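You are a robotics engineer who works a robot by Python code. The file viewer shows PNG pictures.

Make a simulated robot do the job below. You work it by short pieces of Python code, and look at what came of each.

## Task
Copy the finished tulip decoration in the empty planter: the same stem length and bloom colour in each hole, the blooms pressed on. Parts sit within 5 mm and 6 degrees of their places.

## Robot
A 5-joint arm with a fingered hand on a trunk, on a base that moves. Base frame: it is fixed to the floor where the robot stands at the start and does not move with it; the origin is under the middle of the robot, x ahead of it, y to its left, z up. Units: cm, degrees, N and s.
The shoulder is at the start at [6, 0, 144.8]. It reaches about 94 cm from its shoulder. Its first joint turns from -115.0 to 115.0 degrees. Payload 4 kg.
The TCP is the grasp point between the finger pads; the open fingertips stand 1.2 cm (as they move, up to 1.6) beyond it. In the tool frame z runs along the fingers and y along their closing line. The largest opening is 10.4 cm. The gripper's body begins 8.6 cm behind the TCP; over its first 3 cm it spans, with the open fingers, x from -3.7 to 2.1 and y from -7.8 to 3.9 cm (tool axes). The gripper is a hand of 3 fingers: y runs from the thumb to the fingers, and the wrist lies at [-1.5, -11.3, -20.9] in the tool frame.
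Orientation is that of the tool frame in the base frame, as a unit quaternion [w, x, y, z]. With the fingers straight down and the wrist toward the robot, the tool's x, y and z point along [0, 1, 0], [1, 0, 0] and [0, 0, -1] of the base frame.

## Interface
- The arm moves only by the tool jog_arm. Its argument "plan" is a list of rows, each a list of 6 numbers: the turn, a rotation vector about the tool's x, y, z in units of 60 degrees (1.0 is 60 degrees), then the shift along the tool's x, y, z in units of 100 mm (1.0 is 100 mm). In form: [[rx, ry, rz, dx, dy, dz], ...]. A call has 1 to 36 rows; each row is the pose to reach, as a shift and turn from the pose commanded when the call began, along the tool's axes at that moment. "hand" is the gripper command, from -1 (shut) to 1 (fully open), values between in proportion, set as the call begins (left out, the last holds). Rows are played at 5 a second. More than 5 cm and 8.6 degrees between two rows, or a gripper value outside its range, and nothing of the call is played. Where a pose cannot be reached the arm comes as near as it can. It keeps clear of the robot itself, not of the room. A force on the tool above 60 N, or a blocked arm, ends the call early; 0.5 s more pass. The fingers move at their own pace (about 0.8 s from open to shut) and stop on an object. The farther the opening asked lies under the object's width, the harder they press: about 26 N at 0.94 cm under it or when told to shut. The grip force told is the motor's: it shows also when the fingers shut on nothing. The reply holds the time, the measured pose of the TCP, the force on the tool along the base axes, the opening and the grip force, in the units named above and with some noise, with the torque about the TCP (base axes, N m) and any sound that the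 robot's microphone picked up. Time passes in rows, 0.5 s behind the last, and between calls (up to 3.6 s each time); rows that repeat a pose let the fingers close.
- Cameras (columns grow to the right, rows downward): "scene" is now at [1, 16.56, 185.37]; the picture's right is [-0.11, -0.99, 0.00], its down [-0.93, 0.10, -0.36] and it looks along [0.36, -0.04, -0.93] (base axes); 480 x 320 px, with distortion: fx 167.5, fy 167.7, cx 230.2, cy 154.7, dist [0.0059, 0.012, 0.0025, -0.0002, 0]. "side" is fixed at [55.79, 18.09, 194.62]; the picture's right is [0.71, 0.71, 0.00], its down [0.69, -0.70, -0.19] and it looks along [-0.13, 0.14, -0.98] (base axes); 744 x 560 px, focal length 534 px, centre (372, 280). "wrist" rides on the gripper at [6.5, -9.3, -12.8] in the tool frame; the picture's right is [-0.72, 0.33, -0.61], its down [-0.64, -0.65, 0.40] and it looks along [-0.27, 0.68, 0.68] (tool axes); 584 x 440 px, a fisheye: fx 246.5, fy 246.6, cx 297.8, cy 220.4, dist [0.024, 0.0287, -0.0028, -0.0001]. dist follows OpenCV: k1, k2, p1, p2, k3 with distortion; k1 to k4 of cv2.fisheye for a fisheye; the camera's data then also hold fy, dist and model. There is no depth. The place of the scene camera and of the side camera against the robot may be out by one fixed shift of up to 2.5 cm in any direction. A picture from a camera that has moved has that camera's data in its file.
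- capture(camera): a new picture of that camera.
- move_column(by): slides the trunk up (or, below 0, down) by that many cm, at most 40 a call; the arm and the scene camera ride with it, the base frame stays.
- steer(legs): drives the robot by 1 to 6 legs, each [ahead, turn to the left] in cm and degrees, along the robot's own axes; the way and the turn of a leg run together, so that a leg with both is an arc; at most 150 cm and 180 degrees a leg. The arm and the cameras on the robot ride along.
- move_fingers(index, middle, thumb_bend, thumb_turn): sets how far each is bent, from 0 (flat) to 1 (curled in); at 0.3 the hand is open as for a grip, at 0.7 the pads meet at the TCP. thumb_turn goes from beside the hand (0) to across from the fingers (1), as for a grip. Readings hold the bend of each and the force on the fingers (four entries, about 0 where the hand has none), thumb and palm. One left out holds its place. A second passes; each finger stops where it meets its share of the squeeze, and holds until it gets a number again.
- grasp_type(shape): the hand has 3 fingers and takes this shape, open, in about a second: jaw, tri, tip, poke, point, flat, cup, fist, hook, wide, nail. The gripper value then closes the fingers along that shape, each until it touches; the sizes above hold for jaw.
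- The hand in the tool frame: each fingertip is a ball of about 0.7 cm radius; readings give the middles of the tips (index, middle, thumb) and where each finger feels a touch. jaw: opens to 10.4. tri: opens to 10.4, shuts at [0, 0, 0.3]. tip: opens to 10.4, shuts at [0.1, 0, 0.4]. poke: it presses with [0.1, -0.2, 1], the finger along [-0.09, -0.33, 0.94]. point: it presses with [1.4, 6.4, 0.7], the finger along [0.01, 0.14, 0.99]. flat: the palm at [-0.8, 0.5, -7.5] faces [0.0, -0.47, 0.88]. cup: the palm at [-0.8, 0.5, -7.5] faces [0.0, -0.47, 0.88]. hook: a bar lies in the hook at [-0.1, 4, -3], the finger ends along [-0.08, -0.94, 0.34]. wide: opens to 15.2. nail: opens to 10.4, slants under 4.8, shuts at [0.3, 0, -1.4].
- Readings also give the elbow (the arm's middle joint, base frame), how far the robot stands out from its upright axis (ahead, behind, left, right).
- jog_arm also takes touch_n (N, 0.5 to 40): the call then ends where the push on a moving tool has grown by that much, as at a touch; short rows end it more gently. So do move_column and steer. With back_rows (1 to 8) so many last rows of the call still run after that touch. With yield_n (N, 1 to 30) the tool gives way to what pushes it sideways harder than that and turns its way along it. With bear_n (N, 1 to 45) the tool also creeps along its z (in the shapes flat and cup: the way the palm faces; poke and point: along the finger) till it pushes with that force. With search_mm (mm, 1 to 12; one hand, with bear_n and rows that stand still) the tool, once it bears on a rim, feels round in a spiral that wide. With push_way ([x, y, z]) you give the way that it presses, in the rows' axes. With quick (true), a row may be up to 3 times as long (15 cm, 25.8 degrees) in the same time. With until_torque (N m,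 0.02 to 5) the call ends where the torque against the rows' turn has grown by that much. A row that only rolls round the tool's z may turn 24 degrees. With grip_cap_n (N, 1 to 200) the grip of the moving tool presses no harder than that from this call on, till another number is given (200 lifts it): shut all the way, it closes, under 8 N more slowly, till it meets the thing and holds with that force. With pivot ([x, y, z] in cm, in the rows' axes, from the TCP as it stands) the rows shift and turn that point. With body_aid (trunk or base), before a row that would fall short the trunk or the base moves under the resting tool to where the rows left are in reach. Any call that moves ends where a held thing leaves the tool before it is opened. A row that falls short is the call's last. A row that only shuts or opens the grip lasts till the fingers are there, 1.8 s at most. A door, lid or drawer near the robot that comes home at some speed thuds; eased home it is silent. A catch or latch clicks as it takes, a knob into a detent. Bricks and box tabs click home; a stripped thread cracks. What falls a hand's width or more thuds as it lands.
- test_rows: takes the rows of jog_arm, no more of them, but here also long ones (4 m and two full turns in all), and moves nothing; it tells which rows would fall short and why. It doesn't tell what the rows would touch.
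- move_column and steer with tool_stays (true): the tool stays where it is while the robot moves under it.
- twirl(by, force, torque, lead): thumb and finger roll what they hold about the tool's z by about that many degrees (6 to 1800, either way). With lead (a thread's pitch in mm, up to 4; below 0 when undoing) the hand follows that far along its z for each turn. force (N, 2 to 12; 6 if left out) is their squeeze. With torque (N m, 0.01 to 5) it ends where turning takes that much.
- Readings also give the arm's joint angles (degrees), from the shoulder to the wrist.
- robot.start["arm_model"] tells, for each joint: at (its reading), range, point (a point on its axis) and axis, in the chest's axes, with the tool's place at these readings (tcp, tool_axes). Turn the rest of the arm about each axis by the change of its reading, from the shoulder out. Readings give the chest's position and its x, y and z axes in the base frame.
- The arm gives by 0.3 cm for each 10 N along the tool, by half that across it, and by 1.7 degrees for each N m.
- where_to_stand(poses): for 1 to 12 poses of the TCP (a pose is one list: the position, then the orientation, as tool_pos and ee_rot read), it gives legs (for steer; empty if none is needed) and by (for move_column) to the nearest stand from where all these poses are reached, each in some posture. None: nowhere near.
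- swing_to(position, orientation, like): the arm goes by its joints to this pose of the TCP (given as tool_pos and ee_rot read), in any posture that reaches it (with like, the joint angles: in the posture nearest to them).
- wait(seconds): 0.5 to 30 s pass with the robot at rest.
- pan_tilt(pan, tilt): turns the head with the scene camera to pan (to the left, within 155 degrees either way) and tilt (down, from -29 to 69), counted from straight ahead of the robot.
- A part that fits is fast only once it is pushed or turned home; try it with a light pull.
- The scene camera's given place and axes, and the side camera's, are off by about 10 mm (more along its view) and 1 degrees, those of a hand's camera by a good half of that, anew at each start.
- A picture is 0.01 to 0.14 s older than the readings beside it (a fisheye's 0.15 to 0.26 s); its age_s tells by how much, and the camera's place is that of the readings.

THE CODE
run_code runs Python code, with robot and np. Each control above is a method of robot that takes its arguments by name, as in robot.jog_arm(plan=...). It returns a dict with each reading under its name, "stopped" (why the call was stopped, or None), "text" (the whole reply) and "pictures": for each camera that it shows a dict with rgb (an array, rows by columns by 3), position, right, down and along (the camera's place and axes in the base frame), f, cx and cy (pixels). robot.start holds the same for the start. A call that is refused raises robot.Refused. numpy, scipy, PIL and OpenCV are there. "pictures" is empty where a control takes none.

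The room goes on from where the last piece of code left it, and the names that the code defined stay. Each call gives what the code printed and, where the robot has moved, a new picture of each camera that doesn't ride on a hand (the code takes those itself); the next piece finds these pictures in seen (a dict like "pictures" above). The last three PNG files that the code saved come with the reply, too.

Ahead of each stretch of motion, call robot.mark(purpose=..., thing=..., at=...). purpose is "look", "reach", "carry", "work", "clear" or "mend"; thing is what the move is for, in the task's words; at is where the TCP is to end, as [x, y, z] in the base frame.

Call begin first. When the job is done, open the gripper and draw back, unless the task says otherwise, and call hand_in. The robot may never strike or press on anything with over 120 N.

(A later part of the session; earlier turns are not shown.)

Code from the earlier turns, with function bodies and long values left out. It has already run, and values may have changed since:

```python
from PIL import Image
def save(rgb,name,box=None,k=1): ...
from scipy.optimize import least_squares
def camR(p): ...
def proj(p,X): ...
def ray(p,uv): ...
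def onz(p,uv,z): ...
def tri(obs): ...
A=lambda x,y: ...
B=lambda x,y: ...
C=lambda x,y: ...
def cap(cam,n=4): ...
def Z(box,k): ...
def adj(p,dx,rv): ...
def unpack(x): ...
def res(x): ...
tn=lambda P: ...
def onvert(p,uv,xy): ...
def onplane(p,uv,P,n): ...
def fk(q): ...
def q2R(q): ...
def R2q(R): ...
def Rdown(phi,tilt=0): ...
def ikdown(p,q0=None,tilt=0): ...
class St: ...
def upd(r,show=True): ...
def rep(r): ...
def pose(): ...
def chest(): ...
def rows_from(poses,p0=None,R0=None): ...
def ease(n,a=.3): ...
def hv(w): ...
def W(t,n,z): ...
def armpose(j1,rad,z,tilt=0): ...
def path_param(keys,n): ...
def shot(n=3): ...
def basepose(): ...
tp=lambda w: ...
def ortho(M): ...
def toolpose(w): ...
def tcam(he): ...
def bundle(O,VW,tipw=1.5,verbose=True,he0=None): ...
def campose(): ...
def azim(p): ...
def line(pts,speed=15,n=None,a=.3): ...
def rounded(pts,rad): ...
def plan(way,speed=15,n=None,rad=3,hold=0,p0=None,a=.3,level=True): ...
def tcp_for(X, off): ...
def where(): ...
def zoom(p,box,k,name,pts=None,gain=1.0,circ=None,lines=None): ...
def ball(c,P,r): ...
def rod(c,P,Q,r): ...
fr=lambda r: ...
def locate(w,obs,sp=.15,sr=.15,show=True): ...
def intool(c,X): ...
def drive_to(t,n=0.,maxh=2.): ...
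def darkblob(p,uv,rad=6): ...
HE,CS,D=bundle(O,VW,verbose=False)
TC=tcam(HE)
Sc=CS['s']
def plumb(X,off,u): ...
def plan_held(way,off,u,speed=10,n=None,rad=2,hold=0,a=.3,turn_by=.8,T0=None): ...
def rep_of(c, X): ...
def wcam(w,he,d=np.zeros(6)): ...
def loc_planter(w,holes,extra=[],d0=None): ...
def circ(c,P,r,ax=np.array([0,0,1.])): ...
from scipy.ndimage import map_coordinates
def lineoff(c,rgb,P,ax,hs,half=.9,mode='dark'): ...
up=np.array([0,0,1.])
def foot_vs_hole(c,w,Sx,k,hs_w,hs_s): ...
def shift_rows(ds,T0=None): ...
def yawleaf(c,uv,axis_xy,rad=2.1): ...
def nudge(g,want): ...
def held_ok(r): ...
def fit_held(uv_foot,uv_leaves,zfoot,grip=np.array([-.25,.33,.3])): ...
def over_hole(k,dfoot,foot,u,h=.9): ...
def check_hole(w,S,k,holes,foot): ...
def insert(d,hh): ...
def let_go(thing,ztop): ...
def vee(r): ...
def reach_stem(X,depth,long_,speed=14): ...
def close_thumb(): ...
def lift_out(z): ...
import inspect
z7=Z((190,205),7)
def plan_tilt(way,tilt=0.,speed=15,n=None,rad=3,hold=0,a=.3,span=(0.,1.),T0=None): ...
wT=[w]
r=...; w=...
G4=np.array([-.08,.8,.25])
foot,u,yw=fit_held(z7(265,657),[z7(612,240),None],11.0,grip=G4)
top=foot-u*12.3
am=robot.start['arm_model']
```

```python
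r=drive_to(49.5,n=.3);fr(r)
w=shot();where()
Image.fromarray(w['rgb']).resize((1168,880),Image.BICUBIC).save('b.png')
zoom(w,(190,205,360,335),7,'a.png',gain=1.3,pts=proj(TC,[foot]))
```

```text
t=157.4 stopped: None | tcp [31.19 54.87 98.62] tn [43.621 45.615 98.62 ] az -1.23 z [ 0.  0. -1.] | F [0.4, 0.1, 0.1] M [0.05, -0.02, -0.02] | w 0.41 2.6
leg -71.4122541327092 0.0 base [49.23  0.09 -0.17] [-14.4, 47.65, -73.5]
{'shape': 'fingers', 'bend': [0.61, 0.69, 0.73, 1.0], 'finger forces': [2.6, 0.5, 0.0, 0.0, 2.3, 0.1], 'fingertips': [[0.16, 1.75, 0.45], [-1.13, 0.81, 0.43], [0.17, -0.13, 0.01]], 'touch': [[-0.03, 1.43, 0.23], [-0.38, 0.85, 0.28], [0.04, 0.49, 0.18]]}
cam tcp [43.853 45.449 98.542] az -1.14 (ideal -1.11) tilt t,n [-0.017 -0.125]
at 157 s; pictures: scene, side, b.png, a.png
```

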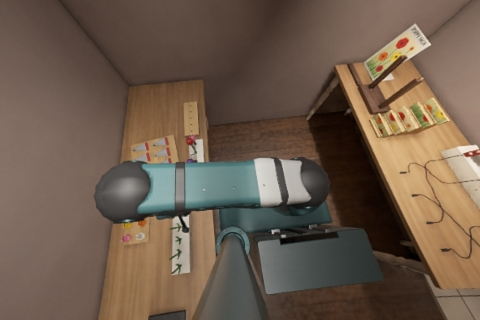

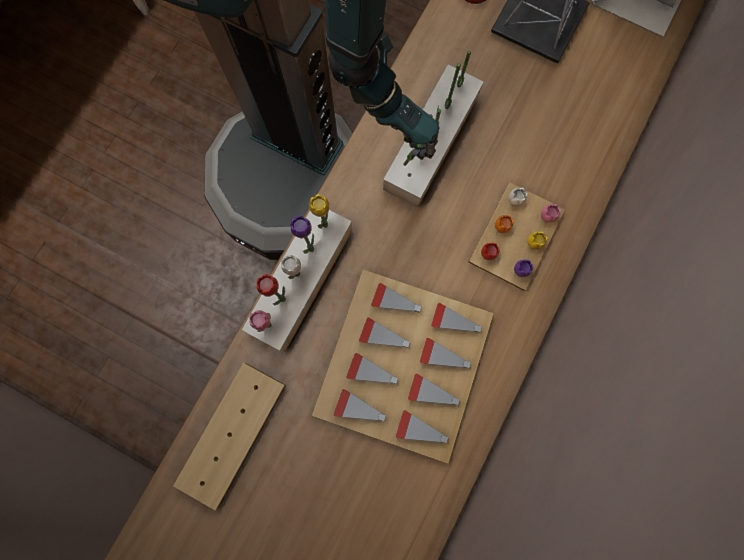

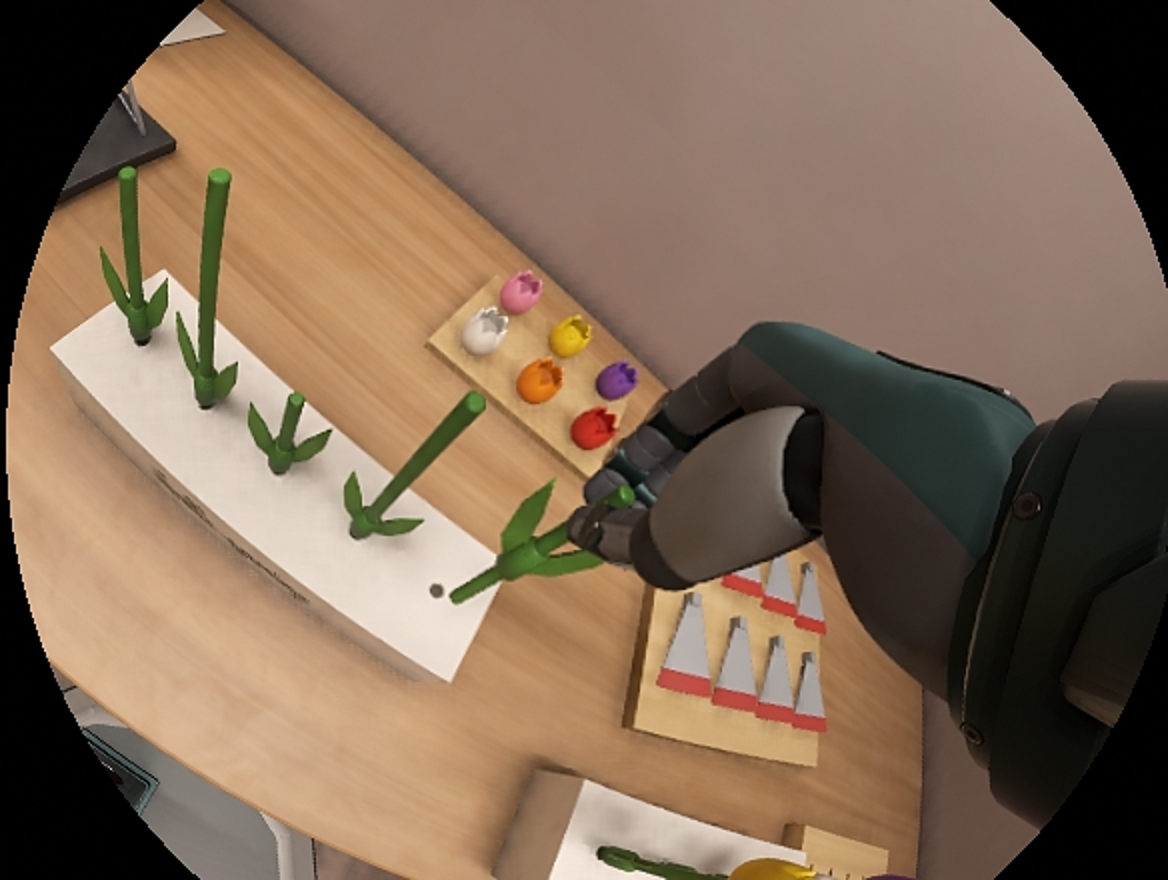

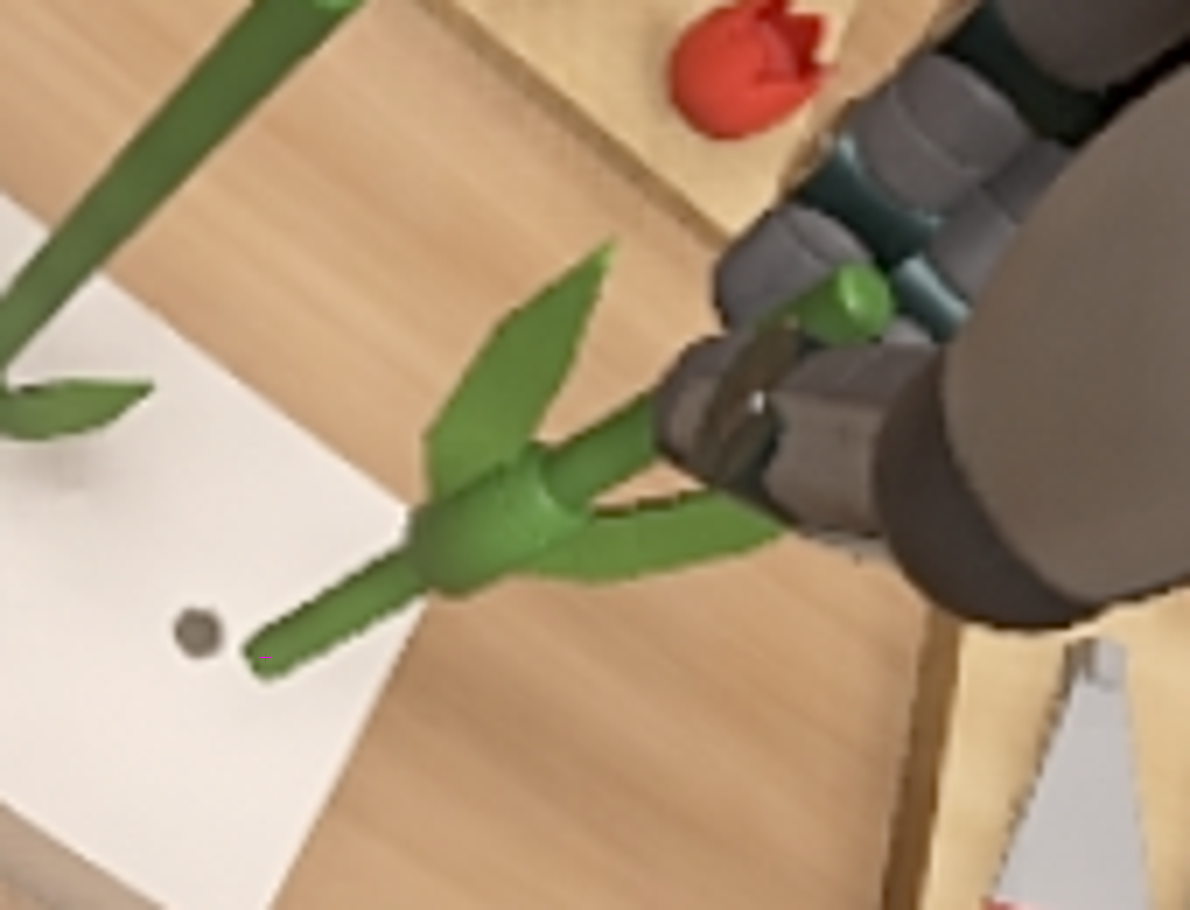

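```python
wT.append(w)
c=loc_planter(w,['h1'],d0=np.zeros(6))
T0=campose();X=D['h1']+up*1.3+W(.05,.1,0)
rows=plan_held([X],foot,u,n=5,hold=1,T0=T0)
r=upd(robot.jog_arm(plan=rows));fr(r)
w=shot();S=cap('side');where()
c0=wcam(w,HE)
zoom(w,(190,215,330,345),8,'b.png',gain=1.0,pts=proj(c0,[D['h1'],D['pFR'],D['pBR']]))
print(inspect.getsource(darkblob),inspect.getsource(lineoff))
```

```text
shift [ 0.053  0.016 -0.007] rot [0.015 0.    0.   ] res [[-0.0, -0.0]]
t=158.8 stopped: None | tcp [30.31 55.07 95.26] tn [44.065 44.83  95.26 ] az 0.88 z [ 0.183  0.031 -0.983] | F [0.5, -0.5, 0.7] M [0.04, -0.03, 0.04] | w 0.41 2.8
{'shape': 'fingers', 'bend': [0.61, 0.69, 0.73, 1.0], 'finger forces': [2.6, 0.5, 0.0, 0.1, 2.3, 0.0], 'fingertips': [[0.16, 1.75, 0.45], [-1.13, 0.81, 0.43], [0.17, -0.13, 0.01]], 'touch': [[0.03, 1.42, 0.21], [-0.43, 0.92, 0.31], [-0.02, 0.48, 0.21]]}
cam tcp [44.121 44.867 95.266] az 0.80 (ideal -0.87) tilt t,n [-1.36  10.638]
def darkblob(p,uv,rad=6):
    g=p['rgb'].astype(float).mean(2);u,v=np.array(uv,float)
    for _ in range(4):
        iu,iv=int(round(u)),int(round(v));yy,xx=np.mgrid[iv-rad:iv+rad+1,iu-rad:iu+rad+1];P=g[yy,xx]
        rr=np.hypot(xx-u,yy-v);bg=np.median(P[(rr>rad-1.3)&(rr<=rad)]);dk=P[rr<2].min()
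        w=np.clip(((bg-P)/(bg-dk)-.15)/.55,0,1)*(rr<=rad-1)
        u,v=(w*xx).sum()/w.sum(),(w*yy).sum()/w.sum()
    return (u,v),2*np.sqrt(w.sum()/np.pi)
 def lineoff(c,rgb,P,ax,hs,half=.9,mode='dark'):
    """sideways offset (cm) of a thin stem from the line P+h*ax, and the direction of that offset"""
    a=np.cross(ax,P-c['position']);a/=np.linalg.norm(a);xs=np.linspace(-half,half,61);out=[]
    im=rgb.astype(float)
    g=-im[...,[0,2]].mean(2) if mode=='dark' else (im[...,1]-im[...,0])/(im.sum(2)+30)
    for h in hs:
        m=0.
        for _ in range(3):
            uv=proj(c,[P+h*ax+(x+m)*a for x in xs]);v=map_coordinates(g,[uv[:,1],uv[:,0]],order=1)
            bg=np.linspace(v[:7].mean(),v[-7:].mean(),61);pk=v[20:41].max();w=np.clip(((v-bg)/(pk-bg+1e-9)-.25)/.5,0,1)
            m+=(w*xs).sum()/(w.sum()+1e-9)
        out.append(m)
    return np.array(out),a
at 159 s; pictures: scene, side, b.png
```

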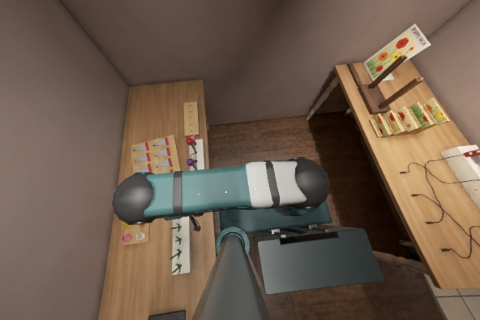

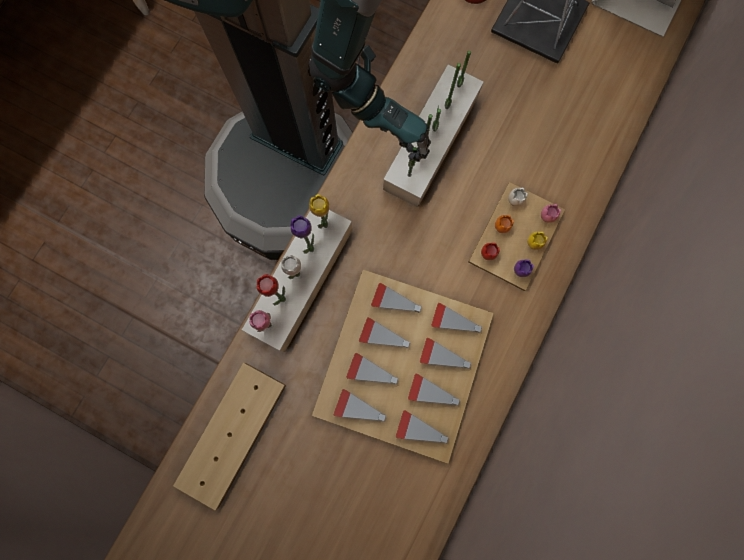

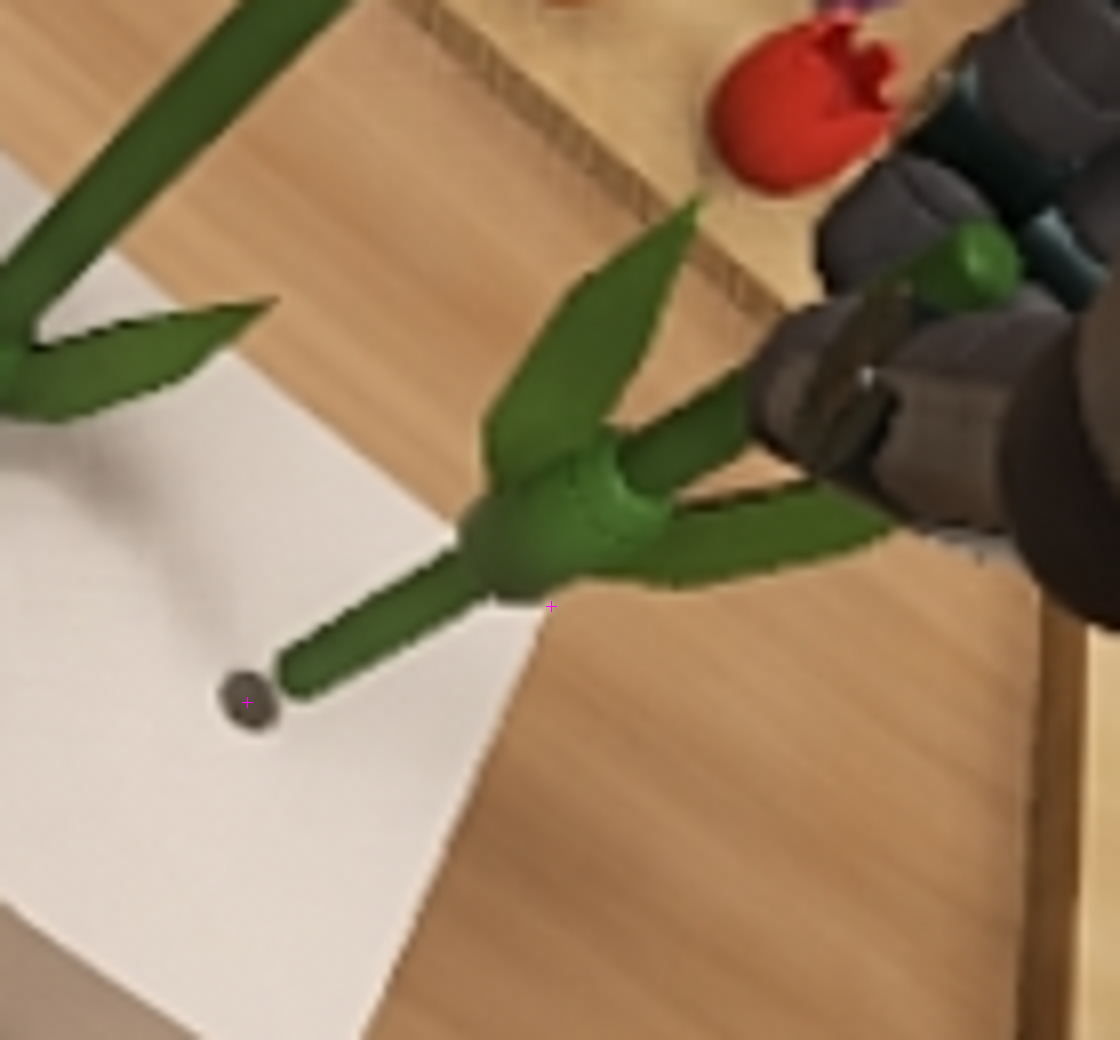

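```python
z8=Z((190,215),8)
c=locate(w,[(D['h1'],z8(249,700))],sp=.25,sr=.25);p,R=c['T'];Fw=p+R@foot;print(tn(Fw-D['h1']))
d=foot_vs_hole(c,w,S,'h1',np.linspace(2.0,4.0,8),np.linspace(2.0,4.0,8));hh=(Fw-D['h1'])[2]
k='h1';us=proj(Sc,D[k])[0].astype(int);S_=dict(Sc,rgb=S['rgb'])
zoom(S_,(us[0]-12,us[1]-22,us[0]+16,us[1]+6),20,'a.png',lines=[circ(S_,D[k],.47)]+rod(S_,D[k]+up,D[k]+up*6,.35))
```

```text
shift [ 0.003 -0.03  -0.018] rot [-0.001  0.007  0.   ] res [[-0.0, 0.0]]
[-0.075  0.098  1.313]
wrist [-0.02 -0.01 -0.02 -0.02 -0.01 -0.02 -0.01 -0.01] [0.888 0.461] side [-0.   -0.   -0.01 -0.01 -0.   -0.01 -0.02 -0.  ] [-0.293 -0.956]
stem-hole [-0.021  0.013  0.   ]
at 159 s; pictures: a.png
```

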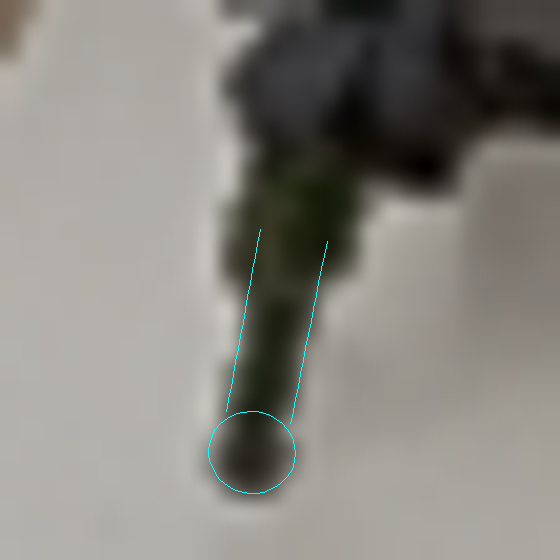

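```python
w=insert(d,hh);where()
zoom(w,(150,205,360,345),6,'b.png',gain=1.3,pts=proj(TC,[foot-u*12.3]))
```

```text
t=160.9 stopped: None | tcp [30.31 55.14 90.06] tn [44.132 44.85  90.06 ] az 0.88 z [ 0.183  0.031 -0.983] | F [-0.8, 0.7, 1.9] M [-0.02, -0.01, -0.01] | w 0.4 2.5
{'shape': 'fingers', 'bend': [0.61, 0.69, 0.73, 1.0], 'finger forces': [2.6, 0.5, 0.1, 0.0, 2.7, 0.0], 'fingertips': [[0.16, 1.75, 0.45], [-1.13, 0.81, 0.43], [0.17, -0.13, 0.01]], 'touch': [[-0.01, 1.37, 0.25], [-0.42, 0.93, 0.24], [0.0, 0.44, 0.23]]}
cam tcp [44.154 44.995 89.775] az 0.79 (ideal -0.84) tilt t,n [-1.285 10.677]
at 161 s; pictures: scene, side, a.png, b.png
```

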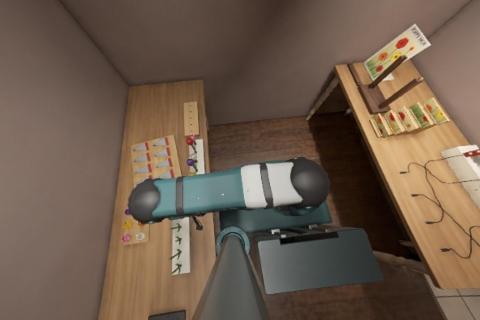

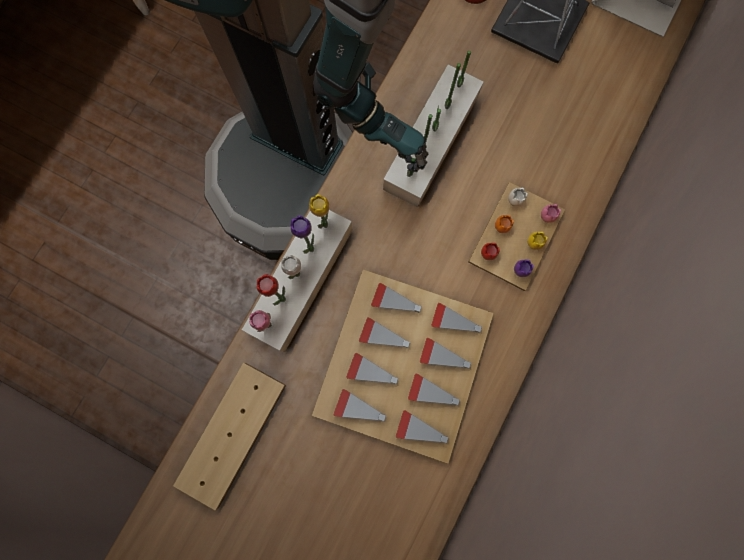

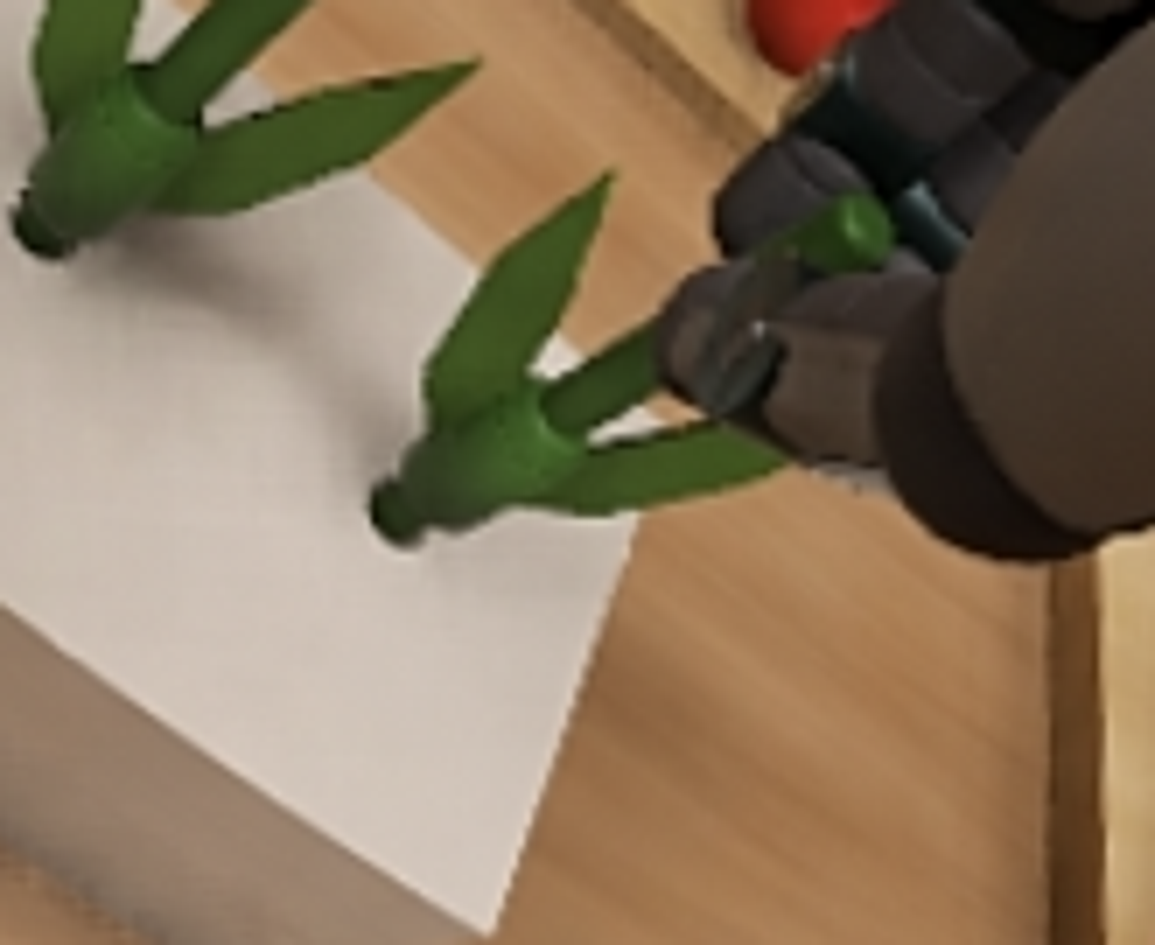

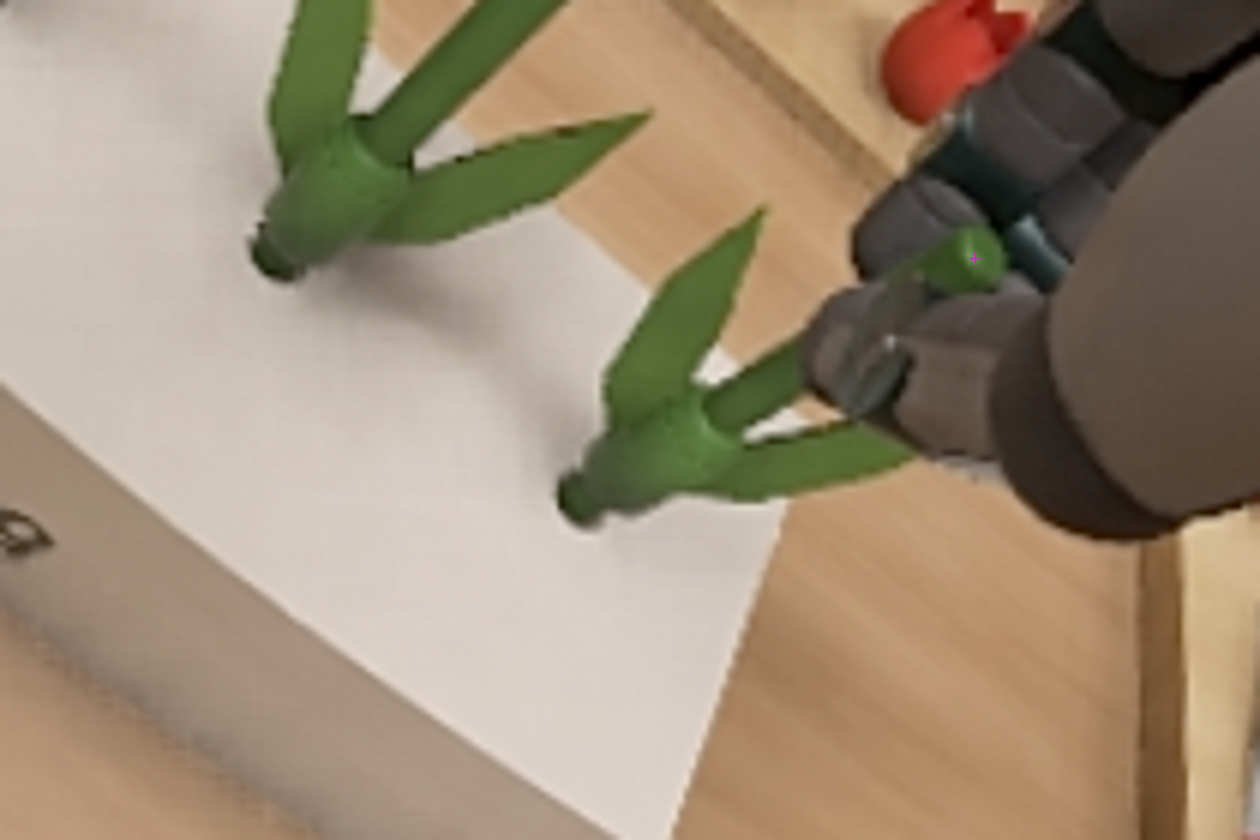

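```python
w_last=w
S=cap('side',8);S=dict(Sc,rgb=S['rgb'])
zoom(S,(465,175,570,295),8,'a.png',gain=1.2,pts=proj(S,[D['tFR'],D['tFL'],D['tBR']]))
c1=loc_planter(wT[1],['h1'],d0=np.zeros(6))
zoom(c1,(208,128,332,242),9,'b.png',gain=1.0,pts=proj(c1,[D['tFR'],D['tFL'],D['tBR']]))
print({k:np.round(tn(v),2) for k,v in D.items()})
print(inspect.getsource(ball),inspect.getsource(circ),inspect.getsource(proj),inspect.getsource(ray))
```

```text
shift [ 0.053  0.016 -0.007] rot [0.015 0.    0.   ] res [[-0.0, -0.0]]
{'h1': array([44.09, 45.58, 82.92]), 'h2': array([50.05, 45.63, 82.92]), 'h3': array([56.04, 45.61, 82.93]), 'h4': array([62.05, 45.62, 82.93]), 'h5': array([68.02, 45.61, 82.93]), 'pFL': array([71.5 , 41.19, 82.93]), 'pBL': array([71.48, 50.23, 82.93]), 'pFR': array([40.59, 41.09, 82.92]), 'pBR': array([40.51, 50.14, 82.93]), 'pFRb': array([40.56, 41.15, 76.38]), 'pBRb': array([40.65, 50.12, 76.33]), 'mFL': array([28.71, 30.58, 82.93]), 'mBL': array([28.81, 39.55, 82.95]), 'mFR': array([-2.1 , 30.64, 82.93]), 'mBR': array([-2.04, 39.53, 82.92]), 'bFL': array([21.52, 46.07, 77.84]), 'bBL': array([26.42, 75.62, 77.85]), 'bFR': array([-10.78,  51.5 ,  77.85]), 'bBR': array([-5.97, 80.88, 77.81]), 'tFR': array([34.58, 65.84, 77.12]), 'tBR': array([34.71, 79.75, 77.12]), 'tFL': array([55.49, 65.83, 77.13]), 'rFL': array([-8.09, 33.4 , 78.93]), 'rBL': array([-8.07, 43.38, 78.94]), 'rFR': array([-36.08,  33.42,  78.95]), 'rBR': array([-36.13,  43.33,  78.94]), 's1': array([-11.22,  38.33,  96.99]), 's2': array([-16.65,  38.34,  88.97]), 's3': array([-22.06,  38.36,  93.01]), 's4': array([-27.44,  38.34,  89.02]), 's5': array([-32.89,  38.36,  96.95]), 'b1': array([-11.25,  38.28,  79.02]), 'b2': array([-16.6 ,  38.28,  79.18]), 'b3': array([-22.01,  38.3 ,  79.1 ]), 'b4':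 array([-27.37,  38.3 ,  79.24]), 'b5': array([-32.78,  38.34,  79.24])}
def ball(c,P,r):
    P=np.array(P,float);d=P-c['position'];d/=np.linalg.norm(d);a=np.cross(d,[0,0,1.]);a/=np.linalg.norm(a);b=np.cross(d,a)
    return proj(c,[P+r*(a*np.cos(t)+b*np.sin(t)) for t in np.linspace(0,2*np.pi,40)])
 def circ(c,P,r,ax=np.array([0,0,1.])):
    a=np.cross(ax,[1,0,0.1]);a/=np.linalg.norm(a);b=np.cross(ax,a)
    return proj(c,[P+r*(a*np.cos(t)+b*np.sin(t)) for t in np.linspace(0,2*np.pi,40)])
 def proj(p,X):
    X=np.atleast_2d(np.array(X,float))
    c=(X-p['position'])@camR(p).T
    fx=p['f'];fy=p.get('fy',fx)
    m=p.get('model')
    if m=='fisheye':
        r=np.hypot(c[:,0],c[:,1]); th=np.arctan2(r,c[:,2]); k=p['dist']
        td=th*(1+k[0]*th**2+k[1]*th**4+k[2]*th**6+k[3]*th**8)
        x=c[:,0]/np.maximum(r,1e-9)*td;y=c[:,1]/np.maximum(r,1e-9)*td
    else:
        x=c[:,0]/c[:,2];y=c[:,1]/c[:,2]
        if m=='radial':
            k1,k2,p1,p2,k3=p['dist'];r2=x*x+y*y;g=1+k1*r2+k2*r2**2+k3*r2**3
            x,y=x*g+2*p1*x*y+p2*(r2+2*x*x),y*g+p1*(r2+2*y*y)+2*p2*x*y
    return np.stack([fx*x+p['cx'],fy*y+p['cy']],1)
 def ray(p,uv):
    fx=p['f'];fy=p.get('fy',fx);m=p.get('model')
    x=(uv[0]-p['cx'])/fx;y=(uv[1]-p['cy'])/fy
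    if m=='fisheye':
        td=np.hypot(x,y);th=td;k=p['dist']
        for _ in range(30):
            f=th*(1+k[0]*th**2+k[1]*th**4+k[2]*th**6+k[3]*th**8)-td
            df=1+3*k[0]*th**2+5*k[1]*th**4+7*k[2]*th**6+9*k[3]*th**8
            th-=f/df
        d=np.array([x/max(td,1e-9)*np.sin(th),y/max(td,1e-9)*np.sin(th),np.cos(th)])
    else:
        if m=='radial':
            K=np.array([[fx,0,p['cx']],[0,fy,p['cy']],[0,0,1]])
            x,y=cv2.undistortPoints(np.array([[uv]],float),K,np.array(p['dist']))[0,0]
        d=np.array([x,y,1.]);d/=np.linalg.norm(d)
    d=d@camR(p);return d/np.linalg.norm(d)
at 161 s; pictures: a.png, b.png
```

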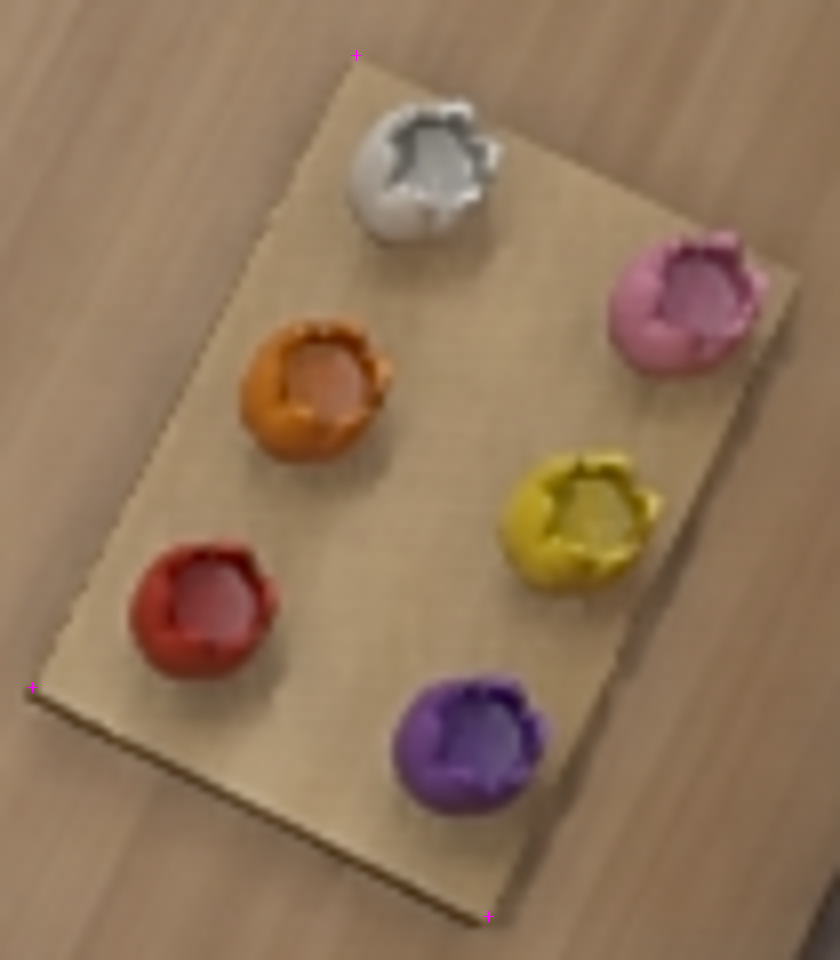

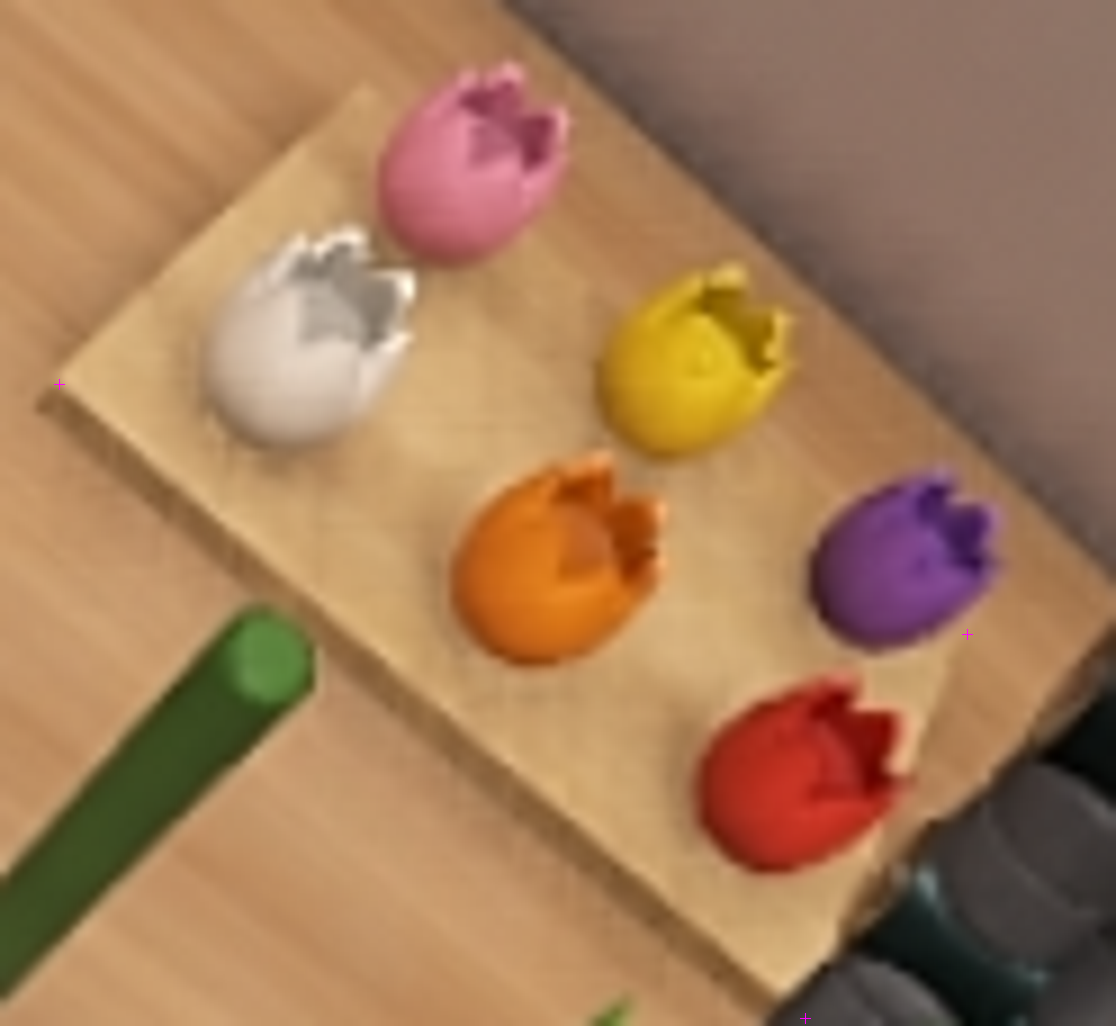

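```python
def ell_sil(c,C,a,b,ax=None,n=48):
    """silhouette points (3D) of a spheroid with centre C, radius a, half height b along ax"""
    ax=up if ax is None else ax/np.linalg.norm(ax)
    M=np.eye(3)*a+(b-a)*np.outer(ax,ax);o=np.linalg.solve(M,c['position']-C);L=np.linalg.norm(o);d=o/L
    e1=np.cross(d,ax);e1/=np.linalg.norm(e1);e2=np.cross(d,e1);th=np.linspace(0,2*np.pi,n,endpoint=False)
    Q=d/L+np.sqrt(1-1/L**2)*(np.outer(np.cos(th),e1)+np.outer(np.sin(th),e2))
    return C+Q@M.T
def ell_res(c,rays,C,a,b,ax=None):
    ax=up if ax is None else ax/np.linalg.norm(ax)
    Mi=np.linalg.inv(np.eye(3)*a+(b-a)*np.outer(ax,ax));o=Mi@(c['position']-C);d=rays@Mi.T;d/=np.linalg.norm(d,axis=1)[:,None]
    return (np.linalg.norm(o-(d@o)[:,None]*d,axis=1)-1)*a
def edge_pts(c,P3,keep,reach=2.5):
    uv=proj(c,P3);tg=np.roll(uv,-1,0)-np.roll(uv,1,0);nr=np.c_[tg[:,1],-tg[:,0]];nr/=np.linalg.norm(nr,axis=1)[:,None]
    nr*=np.sign(((uv-uv.mean(0))*nr).sum(1))[:,None];im=c['rgb'].astype(float);s=np.arange(-reach-1,reach+1.01,.1);out=[]
    for q,m,k in zip(uv,nr,keep):
        if not k: continue
        pts=q+s[:,None]*m;v=np.stack([map_coordinates(im[...,j],[pts[:,1],pts[:,0]],order=1) for j in range(3)],1)
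        g=np.linalg.norm(v[14:]-v[:-14],axis=1);sm=s[7:-7];i=g.argmax()
        if i in(0,len(g)-1) or g[i]<18: continue
        j=slice(max(0,i-8),i+9);wg=np.clip(g[j]-.6*g[i],0,None);out.append(q+m*(wg*sm[j]).sum()/wg.sum())
    return np.array(out)
cA=locate(wT[0],[(D['h1'],darkblob(wT[0],proj(wcam(wT[0],HE),D['h1'])[0],6)[0])],sp=.25,sr=.25)
B0={'red':W(38.1,68.8,79.6),'orange':W(45.1,68.8,79.6),'white':W(52.1,68.8,79.6),'purple':W(38.1,76.8,79.6),'yellow':W(45.1,76.8,79.6),'pink':W(52.1,76.8,79.6)}
views=[(S,list(B0)),(c1,list(B0)),(cA,['orange','white','yellow','pink'])]
names=list(B0);x=np.r_[np.array([B0[k][:2] for k in names]).ravel(),79.6,1.95,2.6]
for it in range(4):
    E=[]
    for c,ks in views:
        for k in ks:
            i=names.index(k);C=np.r_[x[2*i:2*i+2],x[12]];P3=ell_sil(c,C,x[13],x[14])
            uv=edge_pts(c,P3,P3[:,2]<x[12]+.3,reach=3 if it<2 else 1.5)
            if len(uv): E.append((c,i,np.array([ray(c,q) for q in uv]),uv))
    f=lambda x:np.concatenate([ell_res(c,R_,np.r_[x[2*i:2*i+2],x[12]],x[13],x[14]) for c,i,R_,_ in E])
    o=least_squares(f,x,loss='soft_l1',f_scale=.05);x=o.x
print({k:np.round(tn(np.r_[x[2*i:2*i+2],x[12]]),2) for i,k in enumerate(names)},x[12:],np.std(f(x)))
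BL={k:np.r_[x[2*i:2*i+2],x[12]] for i,k in enumerate(names)};BA,BB=x[13:]
L=lambda c:[proj(c,ell_sil(c,BL[k],BA,BB)) for k in names]
zoom(S,(465,175,570,295),8,'a.png',gain=1.2,lines=L(S));zoom(c1,(208,128,332,242),9,'b.png',lines=L(c1));
```

```text
shift [-0.144 -0.285 -0.034] rot [-0.069  0.078 -0.031] res [[-0.0, 0.1]]
{'red': array([38.15, 68.88, 78.98]), 'orange': array([45.15, 68.88, 78.98]), 'white': array([52.13, 69.51, 78.98]), 'purple': array([38.17, 76.91, 78.98]), 'yellow': array([45.19, 76.89, 78.98]), 'pink': array([52.19, 76.81, 78.98])} [78.984  1.884  2.069] 0.10523807672108965
at 161 s; pictures: a.png, b.png
```

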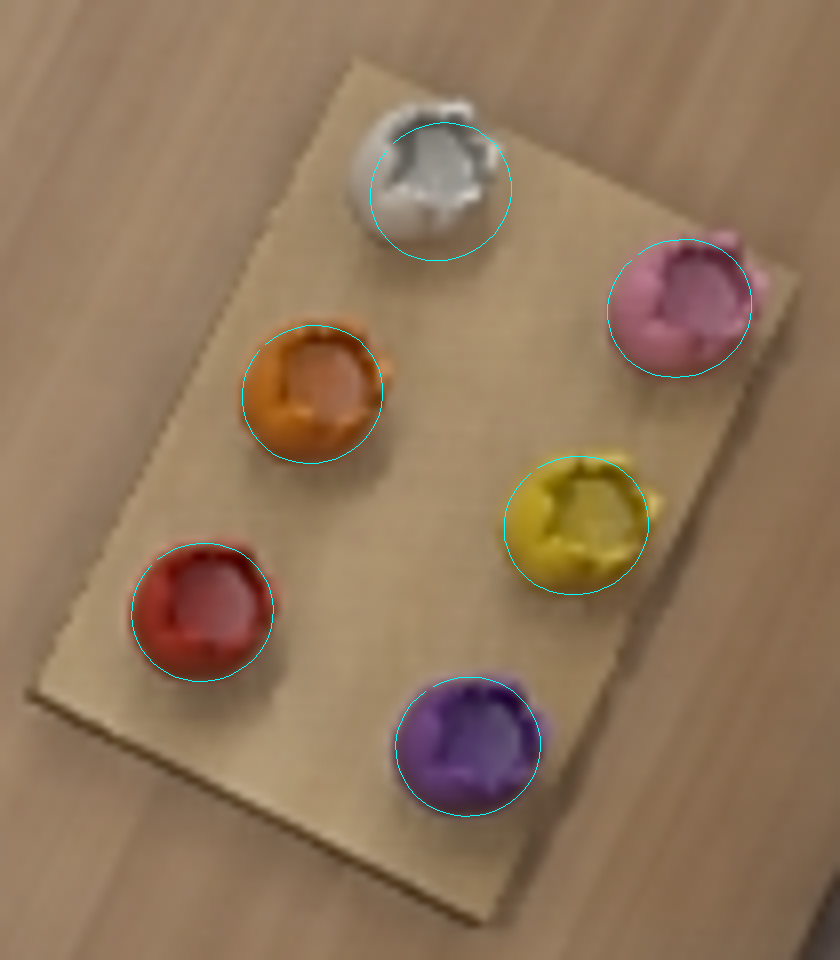

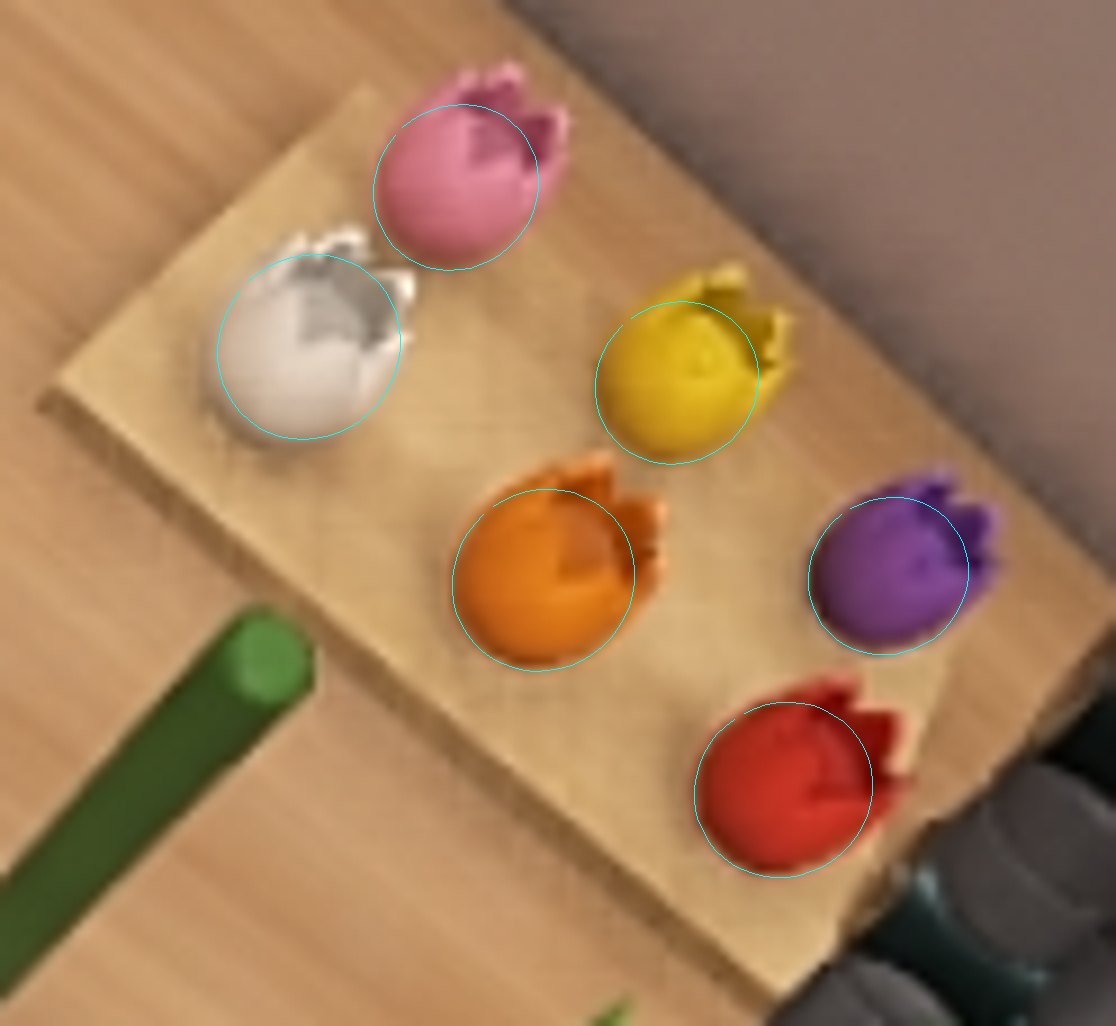

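```python
BL={k:W(t_,n_,79.3) for k,(t_,n_) in {'red':(38.15,68.85),'orange':(45.15,68.85),'white':(52.15,68.85),'purple':(38.15,76.85),'yellow':(45.15,76.85),'pink':(52.15,76.85)}.items()}
T0=campose()
for drop in (22,25,28,31):
    print('drop',drop)
    for nm,P in [('pink',BL['pink']),('purple',BL['purple']),('h1',D['h1']+up*14),('h2hi',D['h2']+up*22.5),('h4hi',D['h4']+up*22.5),('h5',D['h5']+up*18)]:
        P=P+up*drop
        t_=robot.test_rows(plan=rows_from([(P,Rdown(azim(P)))],*T0))['text']
        print('  ',nm,t_.split('\n')[0][:230])
```

```text
drop 22
   pink every row is in reach
   purple every row is in reach
   h1 every row is in reach
   h2hi every row is in reach
   h4hi would fall short: row 1 (row 1: the arm would meet the robot's body; short by 15.2 cm and 9.0 degrees; no clear posture reaches the last pose from here; with body_aid the robot looks for a place from which the rows are in reach)
   h5 would fall short: row 1 (row 1: the arm would meet the robot's body; short by 17.1 cm and 11.0 degrees; no clear posture reaches the last pose from here; with body_aid the robot looks for a place from which the rows are in reach)
drop 25
   pink every row is in reach
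   purple every row is in reach
   h1 every row is in reach
   h2hi every row is in reach
   h4hi would fall short: row 1 (row 1: the arm would meet the robot's body; short by 16.2 cm and 9.0 degrees; no clear posture reaches the last pose from here; with body_aid the robot looks for a place from which the rows are in reach)
   h5 would fall short: row 1 (row 1: the arm would meet the robot's body; short by 19.3 cm and 12.0 degrees; no clear posture reaches the last pose from here; with body_aid the robot looks for a place from which the rows are in reach)
drop 28
   pink every row is in reach
   purple every row is in reach
   h1 every row is in reach
   h2hi every row is in reach
   h4hi would fall short: row 1 (row 1: the arm would meet the robot's body; short by 17.3 cm and 8.0 degrees; no clear posture reaches the last pose from here; with body_aid the robot looks for a place from which the rows are in reach)
   h5 would fall short: row 1 (row 1: the arm would meet the robot's body; short by 21.9 cm and 13.0 degrees; no clear posture reaches the last pose from here; with body_aid the robot looks for a place from which the rows are in reach)
drop 31
   pink every row is in reach
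   purple every row is in reach
   h1 every row is in reach
   h2hi every row is in reach
   h4hi would fall short: row 1 (row 1: the arm would meet the robot's body; short by 18.3 cm and 8.0 degrees; no clear posture reaches the last pose from here; with body_aid the robot looks for a place from which the rows are in reach)
   h5 would fall short: row 1 (row 1: the arm would meet the robot's body; short by 24.3 cm and 13.0 degrees; no clear posture reaches the last pose from here; with body_aid the robot looks for a place from which the rows are in reach)
at 161 s; pictures: scene, side
```

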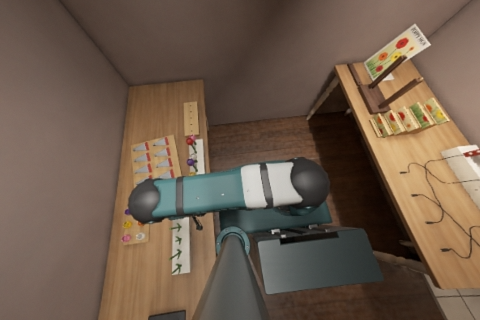

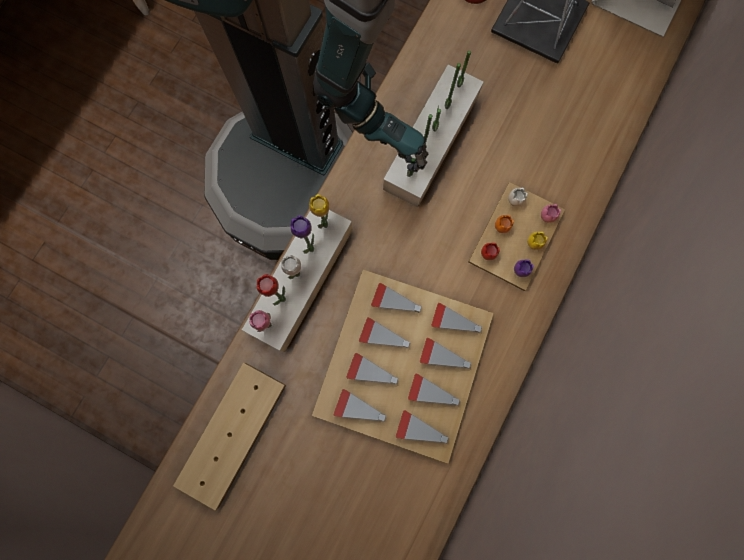

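```python
bt,bn,bh=basepose();print(bt,bn,bh)
def ok(P,drop,dbase=0):
    P=P+up*drop-W(dbase,0,0)
    return robot.test_rows(plan=rows_from([(P,Rdown(azim(P)))],*T0))['text'].split('\n')[0]
for drop in (26,30):
  for z in (105.4,101.4,97.4):
    print(drop,z,[(t_,ok(W(t_,45.6,z),drop)[:5]) for t_ in (50,52,54,56,58,60,62)])
```

```text
49.314666730564916 0.023350659823657596 -0.16552185062394642
26 105.4 [(50, 'every'), (52, 'every'), (54, 'every'), (56, 'every'), (58, 'would'), (60, 'would'), (62, 'would')]
26 101.4 [(50, 'every'), (52, 'every'), (54, 'every'), (56, 'every'), (58, 'would'), (60, 'would'), (62, 'would')]
26 97.4 [(50, 'every'), (52, 'every'), (54, 'every'), (56, 'would'), (58, 'would'), (60, 'would'), (62, 'would')]
30 105.4 [(50, 'every'), (52, 'every'), (54, 'every'), (56, 'every'), (58, 'would'), (60, 'would'), (62, 'would')]
30 101.4 [(50, 'every'), (52, 'every'), (54, 'every'), (56, 'every'), (58, 'would'), (60, 'would'), (62, 'would')]
30 97.4 [(50, 'every'), (52, 'every'), (54, 'every'), (56, 'every'), (58, 'would'), (60, 'would'), (62, 'would')]
at 161 s; pictures: scene, side
```

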